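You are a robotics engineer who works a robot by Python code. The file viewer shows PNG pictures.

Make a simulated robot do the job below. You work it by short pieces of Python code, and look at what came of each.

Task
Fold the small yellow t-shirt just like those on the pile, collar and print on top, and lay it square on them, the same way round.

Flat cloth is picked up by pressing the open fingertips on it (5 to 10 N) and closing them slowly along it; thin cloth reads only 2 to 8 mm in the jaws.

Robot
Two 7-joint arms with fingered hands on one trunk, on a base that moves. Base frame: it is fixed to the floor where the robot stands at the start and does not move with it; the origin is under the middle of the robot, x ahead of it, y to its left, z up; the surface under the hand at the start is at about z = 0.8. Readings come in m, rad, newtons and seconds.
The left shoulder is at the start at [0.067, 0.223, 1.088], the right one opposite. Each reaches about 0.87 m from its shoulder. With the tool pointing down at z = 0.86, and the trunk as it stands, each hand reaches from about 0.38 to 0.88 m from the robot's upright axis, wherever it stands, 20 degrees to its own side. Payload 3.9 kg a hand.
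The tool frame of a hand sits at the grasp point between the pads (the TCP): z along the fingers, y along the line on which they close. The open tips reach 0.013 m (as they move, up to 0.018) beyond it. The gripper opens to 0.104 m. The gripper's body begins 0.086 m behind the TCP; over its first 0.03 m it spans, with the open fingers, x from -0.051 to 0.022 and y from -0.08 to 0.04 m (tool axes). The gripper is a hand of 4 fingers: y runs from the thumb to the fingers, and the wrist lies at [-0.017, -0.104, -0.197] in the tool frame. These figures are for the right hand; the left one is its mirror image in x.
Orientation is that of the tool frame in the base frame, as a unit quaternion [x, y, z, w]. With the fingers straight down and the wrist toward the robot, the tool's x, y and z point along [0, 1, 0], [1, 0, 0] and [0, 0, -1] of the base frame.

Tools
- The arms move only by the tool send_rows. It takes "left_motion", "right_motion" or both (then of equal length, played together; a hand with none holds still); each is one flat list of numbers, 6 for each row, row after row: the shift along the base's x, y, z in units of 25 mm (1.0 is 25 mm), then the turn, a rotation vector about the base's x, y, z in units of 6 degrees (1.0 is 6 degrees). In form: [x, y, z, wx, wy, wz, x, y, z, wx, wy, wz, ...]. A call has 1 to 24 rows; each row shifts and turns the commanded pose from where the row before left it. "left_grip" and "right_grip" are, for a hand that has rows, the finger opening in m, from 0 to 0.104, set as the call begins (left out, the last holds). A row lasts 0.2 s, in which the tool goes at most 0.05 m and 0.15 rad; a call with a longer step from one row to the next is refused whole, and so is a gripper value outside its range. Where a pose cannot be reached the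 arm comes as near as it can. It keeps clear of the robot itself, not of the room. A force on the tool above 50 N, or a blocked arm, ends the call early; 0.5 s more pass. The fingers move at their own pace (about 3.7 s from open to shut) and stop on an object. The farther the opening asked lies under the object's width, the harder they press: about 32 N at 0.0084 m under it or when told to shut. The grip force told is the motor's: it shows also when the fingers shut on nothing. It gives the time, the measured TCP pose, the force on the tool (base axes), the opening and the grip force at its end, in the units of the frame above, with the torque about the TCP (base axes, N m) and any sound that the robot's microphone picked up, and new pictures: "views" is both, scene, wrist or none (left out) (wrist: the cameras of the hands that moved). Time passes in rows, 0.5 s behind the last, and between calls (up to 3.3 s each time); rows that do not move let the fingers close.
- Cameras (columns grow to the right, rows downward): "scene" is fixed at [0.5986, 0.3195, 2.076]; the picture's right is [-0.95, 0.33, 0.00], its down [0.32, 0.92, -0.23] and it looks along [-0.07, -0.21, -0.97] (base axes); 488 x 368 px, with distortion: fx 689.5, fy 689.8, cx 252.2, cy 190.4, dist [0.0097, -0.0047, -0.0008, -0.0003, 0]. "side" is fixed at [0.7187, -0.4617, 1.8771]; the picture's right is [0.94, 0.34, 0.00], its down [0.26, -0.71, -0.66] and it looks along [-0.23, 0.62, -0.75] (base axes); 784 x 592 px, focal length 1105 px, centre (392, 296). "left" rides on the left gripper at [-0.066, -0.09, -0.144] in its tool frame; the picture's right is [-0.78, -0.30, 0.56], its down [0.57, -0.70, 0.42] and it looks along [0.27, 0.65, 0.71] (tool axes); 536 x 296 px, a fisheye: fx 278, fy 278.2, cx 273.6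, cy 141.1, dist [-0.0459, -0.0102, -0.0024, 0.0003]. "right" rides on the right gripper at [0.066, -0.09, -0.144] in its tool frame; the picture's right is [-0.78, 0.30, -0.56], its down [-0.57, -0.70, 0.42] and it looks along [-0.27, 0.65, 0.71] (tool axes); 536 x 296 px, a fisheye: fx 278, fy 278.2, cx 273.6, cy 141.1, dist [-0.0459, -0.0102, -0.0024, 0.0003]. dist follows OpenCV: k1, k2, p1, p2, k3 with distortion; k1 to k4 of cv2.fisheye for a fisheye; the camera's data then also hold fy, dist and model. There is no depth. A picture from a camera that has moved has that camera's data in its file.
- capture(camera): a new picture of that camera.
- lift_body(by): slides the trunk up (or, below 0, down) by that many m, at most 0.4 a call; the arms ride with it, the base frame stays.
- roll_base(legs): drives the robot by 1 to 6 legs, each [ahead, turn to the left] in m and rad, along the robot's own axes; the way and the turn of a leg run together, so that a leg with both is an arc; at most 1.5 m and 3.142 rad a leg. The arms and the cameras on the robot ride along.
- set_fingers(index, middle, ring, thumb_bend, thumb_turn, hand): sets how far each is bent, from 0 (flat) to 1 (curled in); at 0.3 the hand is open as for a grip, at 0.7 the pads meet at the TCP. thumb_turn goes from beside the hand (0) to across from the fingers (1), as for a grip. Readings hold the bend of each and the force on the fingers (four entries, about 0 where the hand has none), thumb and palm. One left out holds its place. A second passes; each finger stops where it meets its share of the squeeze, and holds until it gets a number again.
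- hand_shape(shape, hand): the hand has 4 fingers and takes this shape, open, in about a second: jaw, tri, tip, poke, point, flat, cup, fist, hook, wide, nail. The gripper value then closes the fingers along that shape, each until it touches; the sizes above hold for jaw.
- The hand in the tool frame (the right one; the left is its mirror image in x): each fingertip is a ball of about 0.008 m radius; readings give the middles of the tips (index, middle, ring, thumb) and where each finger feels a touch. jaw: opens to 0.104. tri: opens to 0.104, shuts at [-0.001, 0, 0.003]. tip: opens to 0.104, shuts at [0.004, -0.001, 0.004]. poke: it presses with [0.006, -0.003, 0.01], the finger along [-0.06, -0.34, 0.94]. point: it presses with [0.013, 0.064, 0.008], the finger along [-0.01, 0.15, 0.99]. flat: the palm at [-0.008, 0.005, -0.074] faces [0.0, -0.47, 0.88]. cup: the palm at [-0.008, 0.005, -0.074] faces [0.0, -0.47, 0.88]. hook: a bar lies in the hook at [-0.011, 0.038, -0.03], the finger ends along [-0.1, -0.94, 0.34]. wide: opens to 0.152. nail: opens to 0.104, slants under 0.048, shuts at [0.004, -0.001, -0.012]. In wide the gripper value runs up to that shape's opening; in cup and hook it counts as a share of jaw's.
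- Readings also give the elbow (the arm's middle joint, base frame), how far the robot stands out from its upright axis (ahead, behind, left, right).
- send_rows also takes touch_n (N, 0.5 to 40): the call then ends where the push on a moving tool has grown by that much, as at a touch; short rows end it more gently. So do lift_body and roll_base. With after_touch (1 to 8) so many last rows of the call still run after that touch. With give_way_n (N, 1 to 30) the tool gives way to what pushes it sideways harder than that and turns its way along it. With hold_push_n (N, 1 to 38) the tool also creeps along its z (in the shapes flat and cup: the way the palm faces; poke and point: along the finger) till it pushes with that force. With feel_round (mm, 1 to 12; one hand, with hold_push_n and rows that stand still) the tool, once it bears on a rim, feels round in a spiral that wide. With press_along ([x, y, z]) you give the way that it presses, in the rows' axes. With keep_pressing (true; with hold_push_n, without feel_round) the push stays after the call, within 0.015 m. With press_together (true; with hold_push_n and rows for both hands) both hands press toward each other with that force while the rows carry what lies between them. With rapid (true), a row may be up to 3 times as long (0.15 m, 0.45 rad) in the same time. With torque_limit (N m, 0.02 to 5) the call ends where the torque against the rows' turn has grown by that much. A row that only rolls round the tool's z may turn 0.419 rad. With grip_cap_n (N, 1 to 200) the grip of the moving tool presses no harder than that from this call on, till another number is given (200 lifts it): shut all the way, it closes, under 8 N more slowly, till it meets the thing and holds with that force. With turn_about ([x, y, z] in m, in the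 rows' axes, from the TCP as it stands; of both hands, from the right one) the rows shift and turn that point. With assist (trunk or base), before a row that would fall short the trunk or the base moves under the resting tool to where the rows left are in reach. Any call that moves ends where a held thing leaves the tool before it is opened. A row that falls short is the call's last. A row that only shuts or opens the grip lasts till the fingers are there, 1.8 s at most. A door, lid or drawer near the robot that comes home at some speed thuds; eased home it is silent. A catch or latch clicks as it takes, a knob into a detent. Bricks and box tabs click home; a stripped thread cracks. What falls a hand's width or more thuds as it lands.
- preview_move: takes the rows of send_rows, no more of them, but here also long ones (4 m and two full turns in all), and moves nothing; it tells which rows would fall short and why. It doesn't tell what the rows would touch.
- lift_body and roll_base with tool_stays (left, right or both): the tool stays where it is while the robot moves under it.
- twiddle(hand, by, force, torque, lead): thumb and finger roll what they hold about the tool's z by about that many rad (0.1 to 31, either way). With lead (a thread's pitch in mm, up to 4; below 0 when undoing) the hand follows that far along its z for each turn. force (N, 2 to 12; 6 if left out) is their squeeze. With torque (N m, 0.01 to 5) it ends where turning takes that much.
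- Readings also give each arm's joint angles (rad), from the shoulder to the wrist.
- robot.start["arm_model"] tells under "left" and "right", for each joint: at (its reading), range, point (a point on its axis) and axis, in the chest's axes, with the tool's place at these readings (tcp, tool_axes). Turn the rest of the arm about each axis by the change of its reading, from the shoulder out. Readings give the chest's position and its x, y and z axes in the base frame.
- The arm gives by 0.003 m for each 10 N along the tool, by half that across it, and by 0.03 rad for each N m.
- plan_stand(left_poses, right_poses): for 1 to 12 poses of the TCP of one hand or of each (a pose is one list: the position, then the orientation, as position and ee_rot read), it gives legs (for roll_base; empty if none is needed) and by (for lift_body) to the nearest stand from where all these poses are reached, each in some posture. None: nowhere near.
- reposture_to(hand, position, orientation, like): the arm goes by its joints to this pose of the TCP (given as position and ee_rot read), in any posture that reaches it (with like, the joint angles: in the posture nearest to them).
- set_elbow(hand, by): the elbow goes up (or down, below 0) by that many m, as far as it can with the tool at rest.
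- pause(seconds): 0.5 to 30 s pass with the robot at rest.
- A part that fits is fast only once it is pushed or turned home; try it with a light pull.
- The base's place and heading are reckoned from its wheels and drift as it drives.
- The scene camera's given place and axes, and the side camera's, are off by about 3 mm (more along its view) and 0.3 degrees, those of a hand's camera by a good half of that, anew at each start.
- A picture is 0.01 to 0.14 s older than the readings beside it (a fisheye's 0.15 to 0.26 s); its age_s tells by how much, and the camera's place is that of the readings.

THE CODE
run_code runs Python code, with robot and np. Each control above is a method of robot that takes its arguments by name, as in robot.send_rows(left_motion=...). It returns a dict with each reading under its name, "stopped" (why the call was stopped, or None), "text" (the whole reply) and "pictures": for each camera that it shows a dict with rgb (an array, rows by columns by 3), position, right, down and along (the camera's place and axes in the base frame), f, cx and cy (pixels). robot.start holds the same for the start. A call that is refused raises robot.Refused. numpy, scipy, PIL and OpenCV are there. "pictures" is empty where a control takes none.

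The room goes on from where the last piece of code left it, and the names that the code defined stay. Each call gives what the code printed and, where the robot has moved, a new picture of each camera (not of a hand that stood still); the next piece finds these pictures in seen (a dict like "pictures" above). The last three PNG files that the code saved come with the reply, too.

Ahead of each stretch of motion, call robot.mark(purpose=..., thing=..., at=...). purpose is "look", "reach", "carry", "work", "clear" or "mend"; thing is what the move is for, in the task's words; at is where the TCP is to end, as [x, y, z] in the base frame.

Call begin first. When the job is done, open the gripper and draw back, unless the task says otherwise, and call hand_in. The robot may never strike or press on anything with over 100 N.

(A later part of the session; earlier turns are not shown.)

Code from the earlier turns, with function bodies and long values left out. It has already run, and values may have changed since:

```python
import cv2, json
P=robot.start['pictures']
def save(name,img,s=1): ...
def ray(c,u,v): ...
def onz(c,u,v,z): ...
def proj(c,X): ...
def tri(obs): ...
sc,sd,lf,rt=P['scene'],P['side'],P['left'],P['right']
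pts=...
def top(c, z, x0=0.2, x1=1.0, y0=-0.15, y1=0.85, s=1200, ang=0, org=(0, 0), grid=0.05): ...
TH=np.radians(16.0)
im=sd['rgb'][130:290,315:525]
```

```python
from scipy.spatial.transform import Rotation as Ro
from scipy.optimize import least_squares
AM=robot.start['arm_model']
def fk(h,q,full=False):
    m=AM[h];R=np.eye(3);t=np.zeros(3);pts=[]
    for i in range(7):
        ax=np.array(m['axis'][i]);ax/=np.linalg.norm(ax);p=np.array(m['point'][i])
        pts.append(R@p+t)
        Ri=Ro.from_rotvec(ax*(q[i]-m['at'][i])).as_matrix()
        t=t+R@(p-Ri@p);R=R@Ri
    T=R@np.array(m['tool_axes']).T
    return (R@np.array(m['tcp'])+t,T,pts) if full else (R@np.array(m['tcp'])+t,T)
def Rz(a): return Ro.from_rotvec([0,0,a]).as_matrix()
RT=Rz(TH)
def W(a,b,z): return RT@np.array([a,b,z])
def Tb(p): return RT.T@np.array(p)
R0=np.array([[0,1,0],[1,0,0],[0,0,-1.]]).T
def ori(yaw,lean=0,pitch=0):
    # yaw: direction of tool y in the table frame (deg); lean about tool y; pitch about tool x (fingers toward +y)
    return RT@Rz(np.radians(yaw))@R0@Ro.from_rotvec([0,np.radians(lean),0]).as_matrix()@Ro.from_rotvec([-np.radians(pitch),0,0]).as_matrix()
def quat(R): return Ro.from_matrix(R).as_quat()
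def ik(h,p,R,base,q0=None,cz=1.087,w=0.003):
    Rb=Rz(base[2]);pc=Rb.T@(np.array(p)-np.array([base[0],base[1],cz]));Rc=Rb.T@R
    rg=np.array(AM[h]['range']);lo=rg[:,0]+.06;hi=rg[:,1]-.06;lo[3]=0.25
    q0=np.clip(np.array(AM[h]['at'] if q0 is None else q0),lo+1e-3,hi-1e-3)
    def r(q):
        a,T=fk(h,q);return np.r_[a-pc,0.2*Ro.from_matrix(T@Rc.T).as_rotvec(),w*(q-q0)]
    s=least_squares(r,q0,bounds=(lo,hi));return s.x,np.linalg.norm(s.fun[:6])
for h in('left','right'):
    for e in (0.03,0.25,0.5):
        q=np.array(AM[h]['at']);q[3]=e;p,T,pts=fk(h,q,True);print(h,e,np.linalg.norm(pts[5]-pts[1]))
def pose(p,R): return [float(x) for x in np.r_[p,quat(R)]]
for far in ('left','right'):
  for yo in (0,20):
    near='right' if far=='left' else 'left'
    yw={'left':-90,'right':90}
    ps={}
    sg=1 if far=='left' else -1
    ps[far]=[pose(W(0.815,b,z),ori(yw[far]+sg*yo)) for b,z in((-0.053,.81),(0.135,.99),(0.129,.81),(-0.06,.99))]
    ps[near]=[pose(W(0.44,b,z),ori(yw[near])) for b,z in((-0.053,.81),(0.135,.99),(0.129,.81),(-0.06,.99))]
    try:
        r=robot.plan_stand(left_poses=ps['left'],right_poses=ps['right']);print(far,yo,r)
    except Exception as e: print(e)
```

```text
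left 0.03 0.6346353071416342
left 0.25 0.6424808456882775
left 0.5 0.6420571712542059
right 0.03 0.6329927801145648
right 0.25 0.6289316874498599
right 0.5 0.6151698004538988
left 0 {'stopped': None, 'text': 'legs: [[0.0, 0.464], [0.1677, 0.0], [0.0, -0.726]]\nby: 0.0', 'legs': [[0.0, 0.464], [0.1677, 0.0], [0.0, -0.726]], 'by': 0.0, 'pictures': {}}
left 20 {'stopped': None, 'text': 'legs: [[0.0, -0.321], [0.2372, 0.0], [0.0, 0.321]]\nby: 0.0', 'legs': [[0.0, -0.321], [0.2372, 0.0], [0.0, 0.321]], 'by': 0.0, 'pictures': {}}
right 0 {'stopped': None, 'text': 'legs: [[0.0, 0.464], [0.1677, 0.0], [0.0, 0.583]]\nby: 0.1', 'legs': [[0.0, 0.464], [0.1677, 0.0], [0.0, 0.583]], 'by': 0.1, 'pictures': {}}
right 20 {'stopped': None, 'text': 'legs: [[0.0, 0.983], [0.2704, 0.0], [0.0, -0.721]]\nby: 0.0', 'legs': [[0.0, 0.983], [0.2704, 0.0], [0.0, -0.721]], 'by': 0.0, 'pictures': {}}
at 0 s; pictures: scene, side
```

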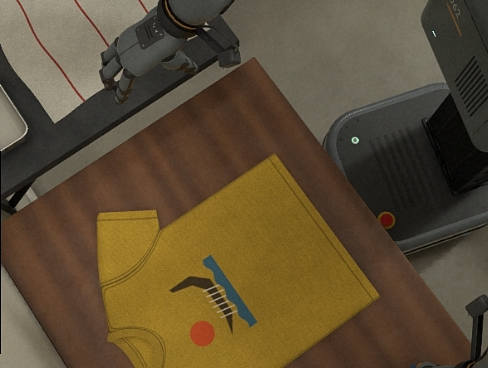

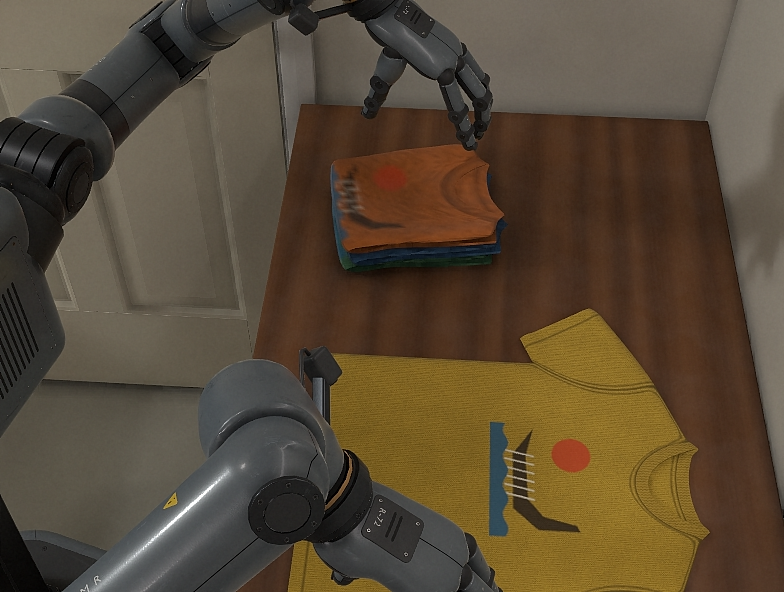

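```python
S=dict(robot.start)
def cur(h): return np.array(S[h+'_position']),Ro.from_quat(S[h+'_ee_rot']).as_matrix()
def rows_of(h,path,start=None):
    p,R=start if start is not None else cur(h);out=[]
    for q,Q in path:
        out+=list((np.array(q)-p)/0.025)+list(Ro.from_matrix(Q@R.T).as_rotvec()/np.radians(6));p,R=np.array(q),Q
    return [float(x) for x in out]
def slerp(A,B,t): return Ro.from_rotvec(Ro.from_matrix(B@A.T).as_rotvec()*t).as_matrix()@A
def aboutA(deg): return Ro.from_rotvec(RT@np.array([1.,0,0])*np.radians(deg)).as_matrix()   # + : fingers point to +b
def aboutB(deg): return Ro.from_rotvec(RT@np.array([0,-1.,0])*np.radians(deg)).as_matrix()  # + : fingers point to +a
print(Tb(aboutA(20)@np.array([0,0,-1.])),Tb(aboutB(20)@np.array([0,0,-1.])))
def trial(adv,yo,lean,yn=80):
    off=np.array([adv,0,0])
    RL=aboutB(lean)@ori(-90+yo);RR=ori(yn)
    L=[(W(.815,.127,.87),RL),(W(.815,.127,.81),RL),(W(.77,-.07,1.0),RL),(W(.80,.14,.815),aboutA(-22)@RL),(W(.80,.06,.9),RL),
       (W(.80,-.025,.81),RL),(W(.755,.16,.99),RL),(W(.80,-.01,.815),aboutA(22)@aboutB(6)@RL)]
    Rr=[(W(.44,.127,.87),RR),(W(.44,.127,.81),RR),(W(.415,.02,.91),RR),(W(.425,.14,.815),aboutA(-22)@RR),(W(.425,.06,.9),RR),
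       (W(.425,-.025,.81),RR),(W(.40,.08,.91),RR),(W(.425,-.01,.815),aboutA(22)@RR)]
    r=robot.preview_move(left_motion=rows_of('left',[(p-off,R) for p,R in L]),right_motion=rows_of('right',[(p-off,R) for p,R in Rr]))
    print(adv,yo,lean,yn,r['text'])
    for h,PP in(('left',L),('right',Rr)):
        q=None
        for p,R in PP:
            q,e=ik(h,p-off,R,(0,0,0),q);pts=fk(h,q,True)[2];print('  ',h,q.round(2),round(e,4),round(np.linalg.norm(pts[5]-pts[1]),3))
trial(0.045,25,8)
trial(0.045,20,5)
```

```text
[-1.71574153e-17  3.42020143e-01 -9.39692621e-01] [ 3.42020143e-01  7.81648169e-18 -9.39692621e-01]
0.045 25 8 80 right hand would fall short: row 1, 2, 3, 4, 5, 6, 7, 8 (row 1: joint 7 at its end (1 is at the shoulder); short by 0.098 m and 0.332 rad; another posture of the arm reaches the last pose; with assist the robot looks for a place from which the rows are in reach)
left fingertips at the last pose, as now bent (base frame): [[0.756, 0.162, 0.794], [0.774, 0.174, 0.801], [0.791, 0.186, 0.813], [0.688, 0.255, 0.829]]
right fingertips at the last pose, as now bent (base frame): [[0.349, 0.162, 0.835], [0.371, 0.166, 0.833], [0.396, 0.166, 0.835], [0.371, 0.052, 0.792]]
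   left [ 0.75  0.77 -0.15  1.27  1.19 -1.36 -0.74] 0.0002 0.577
   left [ 0.69  0.72 -0.17  1.22  1.17 -1.26 -0.81] 0.0 0.584
   left [ 1.05  0.56 -0.31  1.41  1.   -1.49 -0.29] 0.0 0.553
   left [ 0.59  0.62  0.19  1.17  1.36 -1.33 -0.98] 0.0001 0.592
   left [ 0.79  0.61 -0.09  1.37  1.   -1.46 -0.61] 0.0 0.559
   left [ 0.78  0.44 -0.24  1.25  0.87 -1.24 -0.59] 0.0 0.575
   left [ 0.73  0.77  0.14  1.57  1.15 -1.72 -0.59] 0.0 0.529
   left [ 0.84  0.46 -0.45  1.27  0.62 -1.35 -0.53] 0.0001 0.566
   right [ 1.81  0.38 -1.58  1.7  -1.58  0.58 -2.94] 0.0365 0.422
   right [ 1.84  0.29 -1.75  1.64 -1.57  0.41 -2.94] 0.0319 0.435
   right [ 1.83  0.76 -1.58  2.05 -1.57  0.61 -2.94] 0.0461 0.335
   right [ 1.85  0.07 -1.59  1.45 -1.57  0.93 -2.94] 0.0363 0.477
   right [ 1.82  0.62 -1.56  1.92 -1.57  0.62 -2.94] 0.0413 0.367
   right [ 2.11  0.6  -2.17  2.   -1.58  0.02 -2.94] 0.0396 0.346
   right [ 1.77  0.58 -1.47  1.92 -1.57  0.7  -2.94] 0.0311 0.367
   right [ 2.02  0.62 -2.19  1.86 -2.21 -0.47 -2.3 ] 0.0002 0.392
0.045 20 5 80 right hand would fall short: row 1, 2, 3, 4, 5, 6, 7, 8 (row 1: joint 7 at its end (1 is at the shoulder); short by 0.098 m and 0.332 rad; another posture of the arm reaches the last pose; with assist the robot looks for a place from which the rows are in reach)
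left fingertips at the last pose, as now bent (base frame): [[0.751, 0.161, 0.792], [0.77, 0.172, 0.797], [0.789, 0.182, 0.808], [0.692, 0.257, 0.832]]
right fingertips at the last pose, as now bent (base frame): [[0.349, 0.162, 0.835], [0.371, 0.166, 0.833], [0.396, 0.166, 0.835], [0.371, 0.052, 0.792]]
   left [ 0.84  0.74 -0.14  1.14  1.22 -1.45 -0.85] 0.0002 0.595
   left [ 0.78  0.69 -0.16  1.08  1.2  -1.36 -0.92] 0.0 0.602
   left [ 1.1   0.54 -0.29  1.3   1.07 -1.55 -0.39] 0.0 0.571
   left [ 0.69  0.63  0.17  1.02  1.4  -1.42 -1.09] 0.0001 0.609
   left [ 0.86  0.61 -0.1   1.26  1.07 -1.52 -0.7 ] 0.0 0.577
   left [ 0.85  0.44 -0.23  1.13  0.96 -1.31 -0.7 ] 0.0 0.592
   left [ 0.8   0.78  0.11  1.46  1.2  -1.78 -0.66] 0.0 0.547
   left [ 0.91  0.45 -0.45  1.17  0.71 -1.4  -0.62] 0.0001 0.583
   right [ 1.81  0.38 -1.58  1.7  -1.58  0.58 -2.94] 0.0365 0.422
   right [ 1.84  0.29 -1.75  1.64 -1.57  0.41 -2.94] 0.0319 0.435
   right [ 1.83  0.76 -1.58  2.05 -1.57  0.61 -2.94] 0.0461 0.335
   right [ 1.85  0.07 -1.59  1.45 -1.57  0.93 -2.94] 0.0363 0.477
   right [ 1.82  0.62 -1.56  1.92 -1.57  0.62 -2.94] 0.0413 0.367
   right [ 2.11  0.6  -2.17  2.   -1.58  0.02 -2.94] 0.0396 0.346
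   right [ 1.77  0.58 -1.47  1.92 -1.57  0.7  -2.94] 0.0311 0.367
   right [ 2.02  0.62 -2.19  1.86 -2.21 -0.47 -2.3 ] 0.0002 0.392
at 0 s; pictures: scene, side
```

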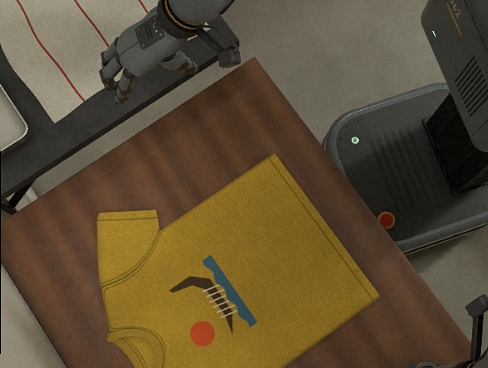

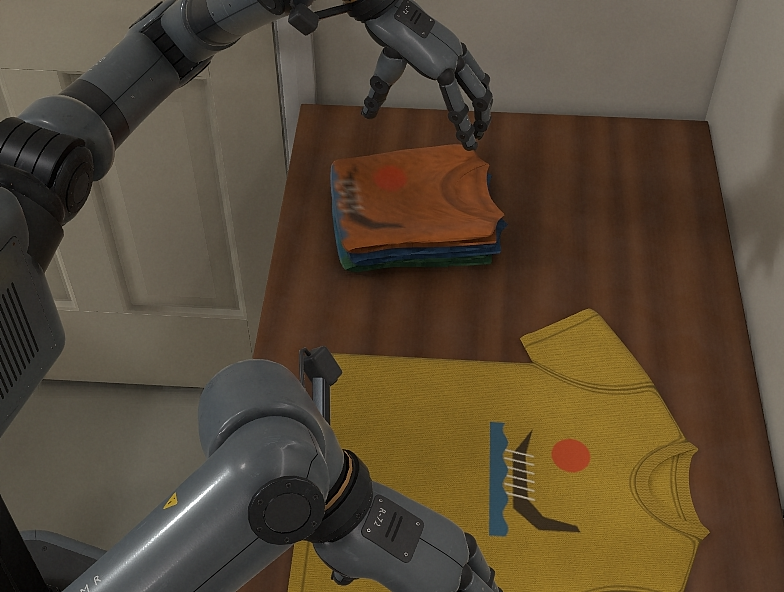

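```python
off=np.array([0.045,0,0])
RR=ori(86)
qs=np.array([0.6,0.6,0.0,1.6,1.3,-0.8,-0.3])
Rr=[(W(.44,.11,.90),RR),(W(.44,.127,.81),RR),(W(.415,.02,.91),RR),(W(.425,.14,.815),aboutA(-22)@RR),(W(.425,.06,.9),RR),
       (W(.425,-.025,.81),RR),(W(.40,.08,.91),RR),(W(.425,-.01,.815),aboutA(22)@RR),(W(.63,0,.81),ori(18))]
for qs in ([0.6,0.6,0.0,1.6,1.3,-0.8,-0.3],[1.2,0.7,-0.8,1.7,1.3,-0.8,0.0]):
    q=np.array(qs)
    for i,(p,R) in enumerate(Rr):
        q,e=ik('right',p-off,R,(0,0,0),q);pts=fk('right',q,True)[2];print(q.round(2),round(e,4),(pts[3]+[0,0,1.087]).round(2))
        if i==0:qlike=q.copy()
    q0=np.array(S['right_joint angles'])
    for t in np.linspace(0,1,9):
        p,T=fk('right',q0+(qlike-q0)*t);print('   ',Tb(p+off+[0,0,1.087]).round(3),Tb(T[:,2]).round(2))
```

```text
[ 1.04  0.14 -0.95  1.91  1.16 -1.4  -0.07] 0.0001 [ 0.34 -0.19  0.95]
[ 0.94  0.12 -1.12  1.82  1.04 -1.24 -0.14] 0.0 [ 0.32 -0.19  0.92]
[ 0.91  0.38 -0.84  2.19  1.26 -1.48 -0.1 ] 0.0 [ 0.33 -0.27  0.94]
[ 1.18 -0.09 -1.2   1.61  1.08 -1.52  0.01] 0.0001 [ 0.33 -0.12  0.98]
[ 0.92  0.24 -0.89  2.07  1.17 -1.49 -0.1 ] 0.0 [ 0.33 -0.23  0.93]
[ 0.68  0.48 -0.9   2.16  1.15 -1.38 -0.33] 0.0 [ 0.28 -0.31  0.9 ]
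[ 0.94  0.2  -0.92  2.12  1.13 -1.5  -0.01] 0.0 [ 0.33 -0.22  0.93]
[ 0.42  0.45 -0.72  2.15  1.32 -1.21 -0.61] 0.0001 [ 0.22 -0.32  0.85]
[ 0.82  0.01 -0.86  1.49  0.32 -1.36  0.59] 0.0001 [ 0.3  -0.17  0.9 ]
    [ 0.6   -0.273  1.103] [ 0. -0. -1.]
    [ 0.581 -0.098  1.114] [-0.06  0.59 -0.81]
    [0.537 0.017 1.191] [-0.24  0.95 -0.22]
    [0.532 0.05  1.284] [-0.16  0.86  0.48]
    [0.586 0.033 1.319] [0.28 0.5  0.82]
    [0.656 0.021 1.258] [0.81 0.19 0.55]
    [0.67  0.046 1.123] [ 0.99  0.11 -0.13]
    [0.59  0.089 0.983] [ 0.63  0.12 -0.77]
    [0.44 0.11 0.9 ] [-0.  0. -1.]
[ 1.34  0.34 -1.16  1.94  1.39 -1.09  0.03] 0.0 [ 0.37 -0.22  1.04]
[ 1.23  0.26 -1.32  1.84  1.24 -0.96 -0.  ] 0.0 [ 0.36 -0.21  1.  ]
[ 1.23  0.64 -1.07  2.21  1.47 -1.12 -0.03] 0.0 [ 0.36 -0.31  1.04]
[ 1.47  0.02 -1.36  1.63  1.34 -1.27  0.11] 0.0001 [ 0.36 -0.12  1.05]
[ 1.23  0.48 -1.1   2.1   1.39 -1.14  0.  ] 0.0 [ 0.37 -0.27  1.03]
[ 1.02  0.72 -1.18  2.19  1.34 -1.03 -0.22] 0.0 [ 0.33 -0.35  0.99]
[ 1.26  0.45 -1.11  2.15  1.35 -1.15  0.1 ] 0.0 [ 0.37 -0.26  1.03]
[ 0.74  0.75 -1.    2.17  1.55 -0.82 -0.55] 0.0001 [ 0.28 -0.38  0.94]
[ 1.02  0.21 -1.09  1.54  0.55 -1.25  0.82] 0.0001 [ 0.34 -0.21  0.95]
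    [ 0.6   -0.273  1.103] [ 0. -0. -1.]
    [ 0.573 -0.105  1.117] [-0.08  0.56 -0.82]
    [0.522 0.011 1.189] [-0.27  0.92 -0.29]
    [0.508 0.058 1.278] [-0.22  0.9   0.37]
    [0.551 0.061 1.321] [0.2  0.65 0.73]
    [0.618 0.064 1.277] [0.73 0.41 0.54]
    [0.642 0.085 1.154] [ 0.95  0.3  -0.09]
    [0.579 0.111 1.007] [ 0.64  0.22 -0.74]
    [0.44 0.11 0.9 ] [ 0.  0. -1.]
at 0 s; pictures: none, as the robot has not moved
```

```python
def upd(r,show=True):
    for k,v in r.items():
        if k not in('pictures',): S[k]=v
    if show:
        print('t',r.get('clock'),'stopped:',r.get('stopped'))
        for h in('left','right'):
            if h+'_position' in r:
                print(' ',h,'T',Tb(r[h+'_position']).round(4),'F',Tb(r[h+'_contact_force']).round(1),'w',r[h+'_gripper_width'],'gf',r[h+'_gripper_force'],'ff',r[h+'_finger forces'],'q',np.round(r[h+'_joint angles'],2))
    return r
def mark(p,thing,at): robot.mark(purpose=p,thing=thing,at=[float(x) for x in at])
mark('reach','yellow t-shirt, hem end of its left fold line',W(.44,.127,.81))
r=upd(robot.roll_base(legs=[[0.045,0.0]]));print(r['text'])
if not r['stopped']:
    r=upd(robot.reposture_to(hand='right',position=[float(x) for x in W(.44,.11,.91)],orientation=[float(x) for x in quat(ori(86))],like=[1.34,0.34,-1.16,1.94,1.39,-1.09,0.03]));print(r['text'])
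```

```text
t 1.5 stopped: None
  left T [0.5703 0.2826 1.0938] F [-0.3 -0.   0.1] w 0.1038 gf 0.1 ff [0.0, 0.0, 0.0, 0.0, 0.0, 0.0] q [-0.15  1.39  0.85  2.19  1.53 -1.68  0.45]
  right T [ 0.5981 -0.2727  1.1035] F [-0.5  0.3 -0.2] w 0.1037 gf 0.1 ff [0.0, 0.1, 0.0, 0.1, 0.0, 0.0] q [ 1.5   0.98 -0.79  1.52 -1.95  1.62 -2.38]
clock: 1.5
left_position: [0.4703, 0.4288, 1.0938]
left_ee_rot: [0.708, 0.707, -0.004, 0.001]
left_contact_force: [-0.3, -0.1, 0.1]
left_torque: [-0.01, -0.02, 0.01]
left_gripper_width: 0.1038
left_gripper_force: 0.1
left_shape: jaw
left_bend: [0.3, 0.3, 0.3, 0.3, 0.98]
left_finger forces: [0.0, 0.0, 0.0, 0.0, 0.0, 0.0]
left_fingertips: [[-0.0119, 0.0589, 0.0027], [0.0112, 0.0606, 0.0042], [0.0355, 0.06, 0.0002], [0.0003, -0.0603, 0.0006]]
left_joint angles: [-0.147, 1.388, 0.85, 2.189, 1.531, -1.682, 0.452]
left_elbow: [0.114, 0.5119, 1.0551]
right_position: [0.6501, -0.0973, 1.1035]
right_ee_rot: [0.706, 0.708, 0.002, 0.002]
right_contact_force: [-0.6, 0.1, -0.2]
right_torque: [-0.01, -0.1, -0.02]
right_gripper_width: 0.1037
right_gripper_force: 0.1
right_shape: jaw
right_bend: [0.3, 0.3, 0.3, 0.3, 0.98]
right_finger forces: [0.0, 0.1, 0.0, 0.1, 0.0, 0.0]
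right_fingertips: [[0.0123, 0.0583, 0.0028], [-0.0113, 0.0601, 0.0041], [-0.0346, 0.0598, -0.0002], [0.0002, -0.0606, 0.0008]]
right_joint angles: [1.497, 0.981, -0.792, 1.515, -1.946, 1.625, -2.381]
right_elbow: [0.3731, -0.3742, 1.158]
trunk travel left (down, up): [-0.54, 0.4]
robot x, y, heading: [0.0464, 0.0035, -0.005]
stands out: [0.68, 0.24, 0.58, 0.45]
chest position: [0.043, 0.0002, 1.0872]
chest axes: [[1.0, 0.0, 0.0012], [0.0, 1.0, 0.0], [-0.0012, 0.0, 1.0]]
t 7.0 stopped: None
  left T [0.572  0.2826 1.0933] F [0.2 0.4 0.5] w 0.1038 gf 0.0 ff [0.0, 0.1, 0.0, 0.1, 0.0, 0.0] q [-0.14  1.39  0.85  2.19  1.53 -1.68  0.45]
  right T [0.44   0.1097 0.91  ] F [0.  0.1 0.1] w 0.1037 gf 0.1 ff [0.0, 0.0, 0.1, 0.0, 0.0, 0.1] q [ 1.34  0.34 -1.13  1.94  1.4  -1.11  0.02]
clock: 7.0
left_position: [0.4719, 0.4293, 1.0933]
left_ee_rot: [0.708, 0.706, -0.005, 0.0]
left_contact_force: [0.1, 0.4, 0.5]
left_torque: [-0.05, 0.05, -0.03]
left_gripper_width: 0.1038
left_gripper_force: 0.0
left_shape: jaw
left_bend: [0.3, 0.3, 0.3, 0.3, 0.98]
left_finger forces: [0.0, 0.1, 0.0, 0.1, 0.0, 0.0]
left_fingertips: [[-0.0119, 0.0589, 0.0027], [0.0112, 0.0606, 0.0042], [0.0355, 0.06, 0.0002], [0.0003, -0.0603, 0.0006]]
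left_joint angles: [-0.145, 1.386, 0.85, 2.189, 1.531, -1.682, 0.452]
left_elbow: [0.114, 0.5119, 1.0551]
right_position: [0.3927, 0.2267, 0.91]
right_ee_rot: [-0.104, 0.995, 0.001, 0.001]
right_contact_force: [0.0, 0.1, 0.1]
right_torque: [-0.01, -0.01, 0.01]
right_gripper_width: 0.1037
right_gripper_force: 0.1
right_shape: jaw
right_bend: [0.3, 0.3, 0.3, 0.3, 0.98]
right_finger forces: [0.0, 0.0, 0.1, 0.0, 0.0, 0.1]
right_fingertips: [[0.0123, 0.0583, 0.0028], [-0.0113, 0.0601, 0.0041], [-0.0346, 0.0598, -0.0002], [0.0002, -0.0606, 0.0008]]
right_joint angles: [1.337, 0.34, -1.129, 1.939, 1.4, -1.114, 0.024]
right_elbow: [0.4192, -0.2201, 1.0451]
trunk travel left (down, up): [-0.54, 0.4]
robot x, y, heading: [0.0463, 0.0035, -0.005]
stands out: [0.5, 0.24, 0.58, 0.3]
chest position: [0.0442, 0.0003, 1.0873]
chest axes: [[1.0, 0.0, -0.0001], [0.0, 1.0, -0.0001], [0.0001, 0.0001, 1.0]]
at 7 s; pictures: scene, right, left, side
```

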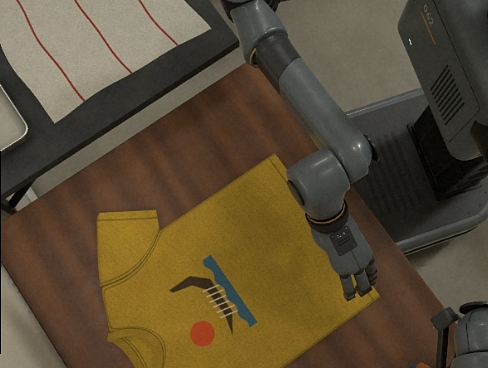

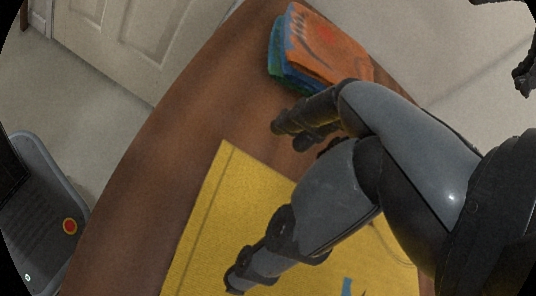

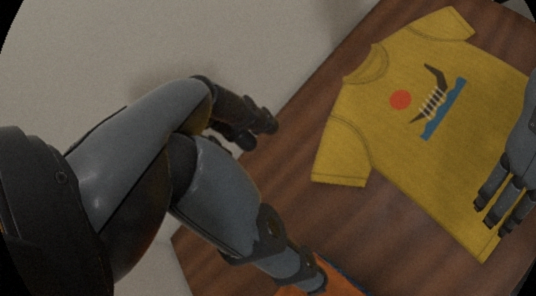

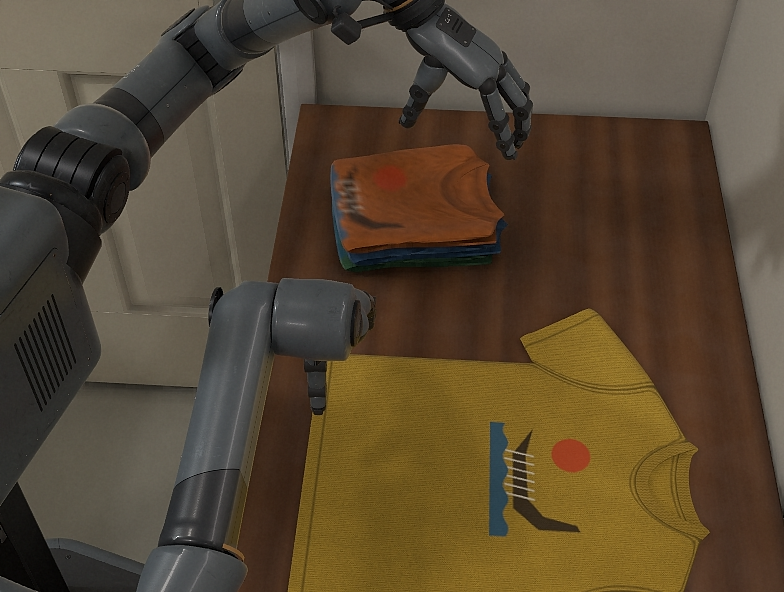

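```python
P1={k:dict(v) for k,v in seen.items()}
def ease(n):
    t=np.arange(1,n+1)/n; return t*t*(3-2*t)
def line(h,p,R,n,start=None,bow=None):
    p0,Q0=start if start is not None else cur(h)
    return [(p0+(np.array(p)-p0)*s+(0 if bow is None else np.array(bow)*4*s*(1-s)),slerp(Q0,R,s)) for s in ease(n)]
def go(L=None,R=None,prev=False,**kw):
    a={}
    if L is not None:a['left_motion']=rows_of('left',L)
    if R is not None:a['right_motion']=rows_of('right',R)
    if prev:
        print(robot.preview_move(**a)['text']);return
    r=robot.send_rows(**a,**kw);upd(r)
    extra=[l for l in r['text'].split('\n') if not l.split(':')[0] in r]
    if extra:print(extra)
    return r
RL=aboutB(5)@ori(-72);RR=ori(86)
L=line('left',W(.818,.125,.86),RL,14);R=line('right',W(.44,.125,.86),RR,14)
mark('reach','yellow t-shirt, shoulder and hem ends of its left fold line',W(.818,.125,.815))
r=go(L,R,left_grip=0.04,right_grip=0.04)
print(r['left_fingertips'],r['right_fingertips'])
```

```text
t 10.2 stopped: None
  left T [0.8178 0.1251 0.8602] F [0.2 0.2 0.2] w 0.0405 gf 0.0 ff [0.1, 0.0, 0.1, 0.0, 0.1, 0.0] q [ 0.92  0.92 -0.49  1.1   1.54 -1.27 -0.87]
  right T [0.4407 0.1256 0.8603] F [-0.1  0.2 -0.1] w 0.0406 gf 0.0 ff [0.1, 0.1, 0.1, 0.0, 0.0, 0.0] q [ 1.28  0.28 -1.23  1.88  1.3  -1.04  0.02]
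[[-0.0083, 0.0275, 0.0043], [0.0114, 0.028, 0.0044], [0.0309, 0.028, -0.0007], [0.0003, -0.0286, 0.0028]] [[0.0084, 0.0281, 0.0035], [-0.0114, 0.0283, 0.0036], [-0.0315, 0.0268, 0.0002], [0.0004, -0.029, 0.0028]]
at 10 s; pictures: scene, right, left, side
```

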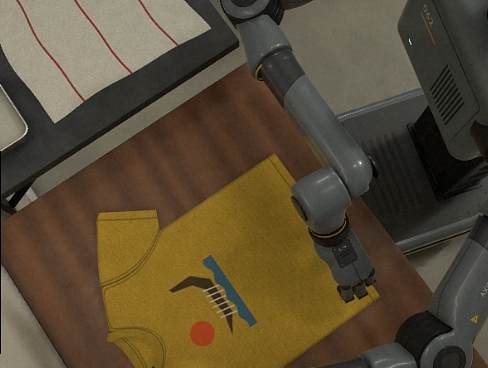

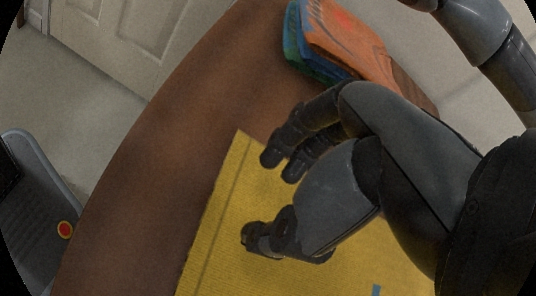

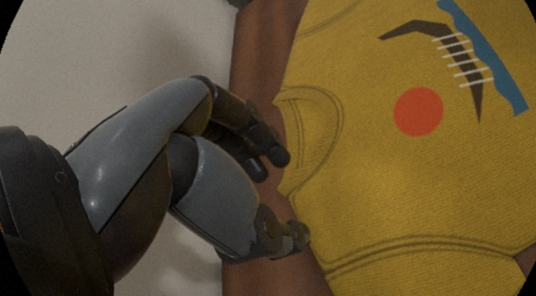

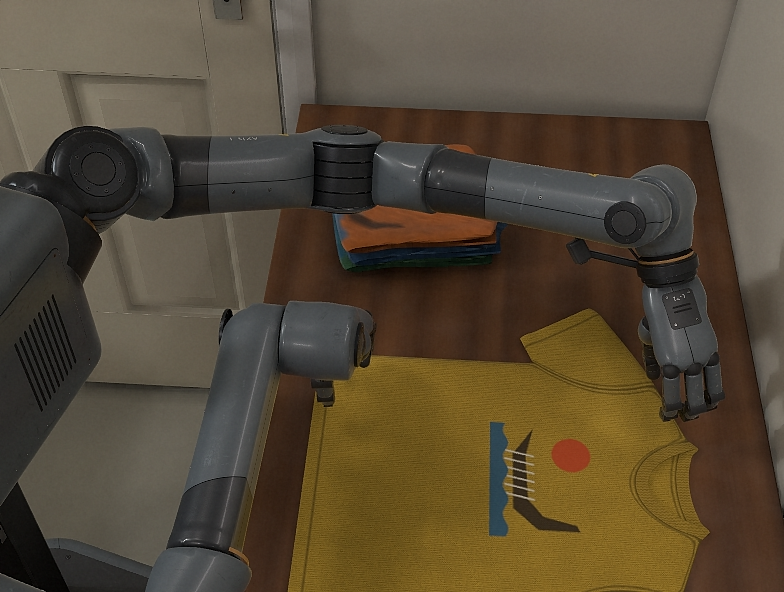

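```python
P2={k:dict(v) for k,v in seen.items()}
def tips(h):
    p,R=cur(h);return np.array([Tb(p+R@np.array(t)) for t in S[h+'_fingertips']])
def topT(c,z,a0,a1,b0,b1,s,grid=0.02,marks=()):
    im=top(c,z,a0,a1,b0,b1,s=s,ang=TH,grid=grid)
    for m in marks: cv2.circle(im,(int((b1-m[1])*s),int((a1-m[0])*s)),5,(255,0,255),2)
    return im
print(tips('left').round(4),tips('right').round(4))
save('t1.png',topT(seen['left'],0.803,0.58,0.92,-0.14,0.28,2800,marks=tips('left')))
save('t2.png',topT(seen['right'],0.803,0.32,0.66,-0.04,0.38,2800,marks=tips('right')))
```

```text
[[0.8189 0.0964 0.8559]
 [0.8377 0.1021 0.8575]
 [0.8557 0.1082 0.8642]
 [0.8094 0.1524 0.8567]] [[0.4343 0.1542 0.8568]
 [0.4541 0.153  0.8568]
 [0.474  0.1501 0.8602]
 [0.4382 0.0967 0.8574]]
at 10 s; pictures: t1.png, t2.png
```

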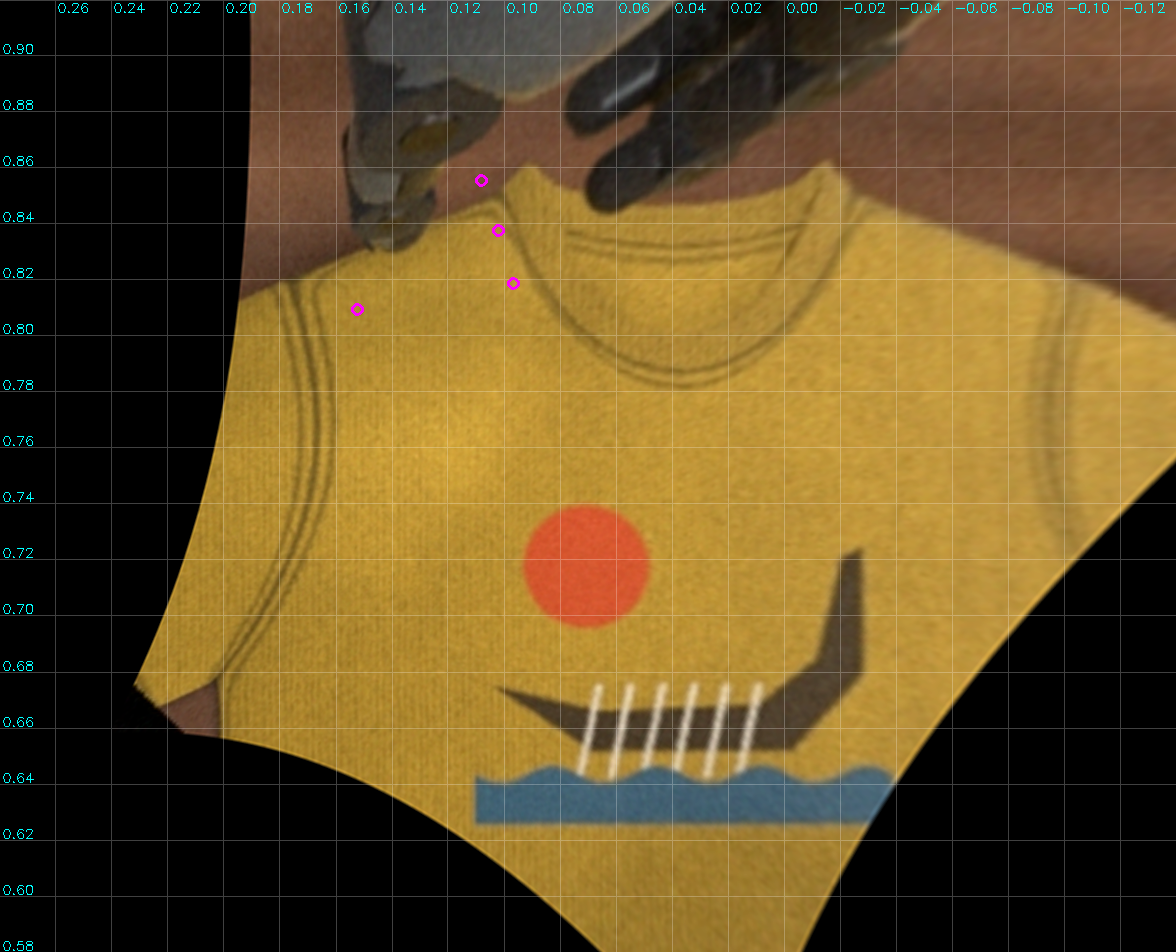

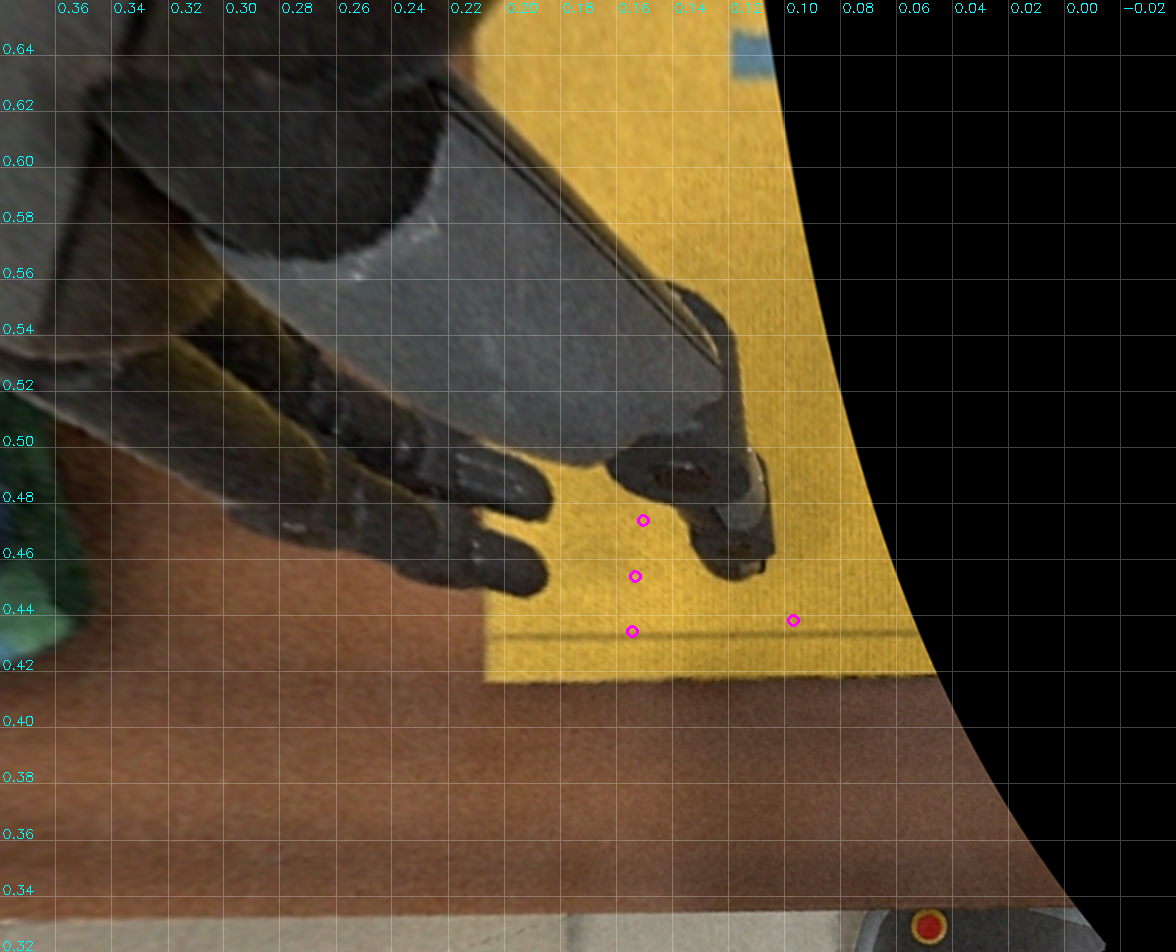

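```python
def still(h,n): return [cur(h)]*n
r=go(line('left',W(.813,.129,.825),RL,4),line('right',W(.44,.132,.825),RR,4))
r=go(still('left',7),still('right',7),hold_push_n=7)
print(r['text'])
print(tips('left').round(4),tips('right').round(4))
```

```text
t 11.4 stopped: None
  left T [0.8127 0.1292 0.8249] F [-0.1  0.5 -0.2] w 0.0405 gf 0.0 ff [0.0, 0.0, 0.0, 0.0, 0.1, 0.0] q [ 0.86  0.9  -0.49  1.1   1.53 -1.23 -0.91]
  right T [0.4398 0.1319 0.8247] F [ 0.   0.  -0.3] w 0.0406 gf 0.0 ff [0.0, 0.0, 0.1, 0.0, 0.0, 0.0] q [ 1.25  0.25 -1.29  1.84  1.25 -1.    0.  ]
t 13.3 stopped: None
  left T [0.8141 0.1286 0.8106] F [-1.   0.3  5.8] w 0.0408 gf 0.0 ff [0.1, 0.0, 0.2, 0.1, 0.0, 0.0] q [ 0.86  0.88 -0.5   1.06  1.52 -1.21 -0.94]
  right T [0.4392 0.1319 0.8166] F [ 0.8 -0.9  6.1] w 0.0403 gf 0.1 ff [0.1, 0.1, 0.0, 0.0, 0.0, 0.0] q [ 1.23  0.24 -1.3   1.83  1.23 -0.98  0.  ]
clock: 13.3
left_position: [0.7471, 0.348, 0.8106]
left_ee_rot: [0.956, 0.291, 0.045, 0.0]
left_contact_force: [-1.0, 0.0, 5.8]
left_mean force: [-0.38, 0.31, 1.97]
left_torque: [0.01, 0.05, 0.01]
left_gripper_width: 0.0408
left_gripper_force: 0.0
left_shape: jaw
left_bend: [0.55, 0.55, 0.54, 0.54, 1.0]
left_finger forces: [0.1, 0.0, 0.2, 0.1, 0.0, 0.0]
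left_fingertips: [[-0.0083, 0.0275, 0.0043], [0.0114, 0.028, 0.0044], [0.0309, 0.028, -0.0007], [0.0003, -0.0286, 0.0028]]
left_joint angles: [0.859, 0.88, -0.497, 1.063, 1.525, -1.211, -0.935]
left_elbow: [0.3357, 0.4031, 1.0009]
right_position: [0.3858, 0.2478, 0.8166]
right_ee_rot: [-0.104, 0.995, 0.0, 0.001]
right_contact_force: [1.0, -0.6, 6.1]
right_mean force: [0.32, -0.12, 4.04]
right_torque: [0.11, 0.0, -0.04]
right_gripper_width: 0.0403
right_gripper_force: 0.1
right_shape: jaw
right_bend: [0.55, 0.55, 0.54, 0.54, 1.0]
right_finger forces: [0.1, 0.1, 0.0, 0.0, 0.0, 0.0]
right_fingertips: [[0.0084, 0.0281, 0.0035], [-0.0115, 0.0268, 0.0041], [-0.0315, 0.0268, 0.0002], [0.0004, -0.029, 0.0028]]
right_joint angles: [1.232, 0.244, -1.304, 1.831, 1.234, -0.983, 0.0]
right_elbow: [0.407, -0.2021, 1.003]
left joints allow a turn about the tool's z of: [0.349, -2.618]
right joints allow a turn about the tool's z of: [1.92, -1.396]
trunk travel left (down, up): [-0.54, 0.4]
robot x, y, heading: [0.0463, 0.0035, -0.005]
stands out: [0.77, 0.24, 0.48, 0.29]
chest position: [0.0429, -0.0006, 1.0875]
chest axes: [[1.0, 0.0, 0.0011], [0.0, 1.0, 0.0007], [-0.0011, -0.0007, 1.0]]
[[0.815  0.0999 0.8063]
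 [0.8338 0.1054 0.8079]
 [0.8519 0.1114 0.8147]
 [0.8059 0.1559 0.8071]] [[0.4328 0.1605 0.8131]
 [0.4525 0.1578 0.8125]
 [0.4725 0.1564 0.8165]
 [0.4367 0.103  0.8138]]
at 13 s; pictures: scene, right, left, side
```

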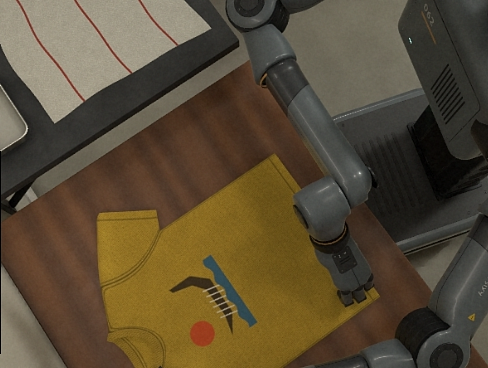

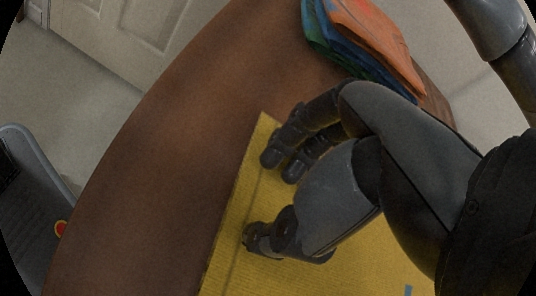

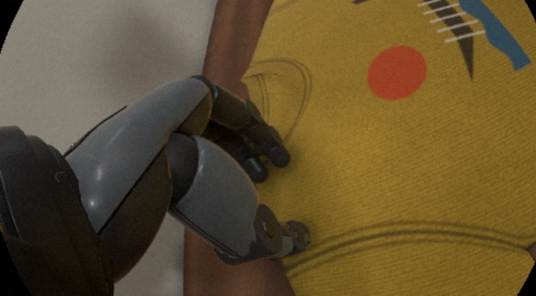

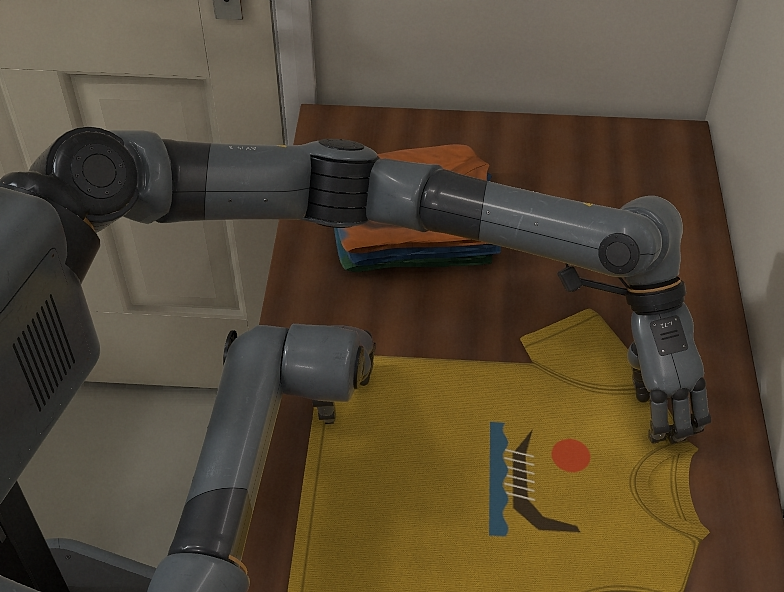

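```python
r=go(still('left',9),still('right',9),hold_push_n=7,left_grip=0.0,right_grip=0.0)
print(r['left_fingertips'],r['right_fingertips'])
def wr(names=('left','right'),s=2.6):
    for n in names: save(n+'.png',np.clip(robot.capture(camera=n)['pictures'][n]['rgb']*1.4,0,255).astype(np.uint8),s)
wr()
```

```text
t 17.4 stopped: None
  left T [0.8138 0.1286 0.811 ] F [-1.8  0.1  6.6] w 0.0 gf 31.6 ff [0.0, 0.1, 0.0, 0.1, 0.1, 0.1] q [ 0.86  0.88 -0.49  1.06  1.53 -1.21 -0.94]
  right T [0.4388 0.1321 0.8169] F [0.5 0.2 6.7] w 0.0 gf 32.1 ff [0.0, 0.1, 0.1, 0.0, 0.0, 0.1] q [ 1.23  0.24 -1.3   1.83  1.24 -0.99 -0.  ]
[[-0.0068, 0.0047, 0.0051], [0.0115, 0.0022, 0.0047], [0.0289, 0.0001, -0.0005], [0.0005, -0.0091, 0.0044]] [[0.0069, 0.0053, 0.0035], [-0.0115, 0.0062, 0.004], [-0.0289, 0.0015, 0.0005], [-0.0006, -0.0093, 0.0033]]
at 17 s; pictures: scene, right, left, side, left.png, right.png
```

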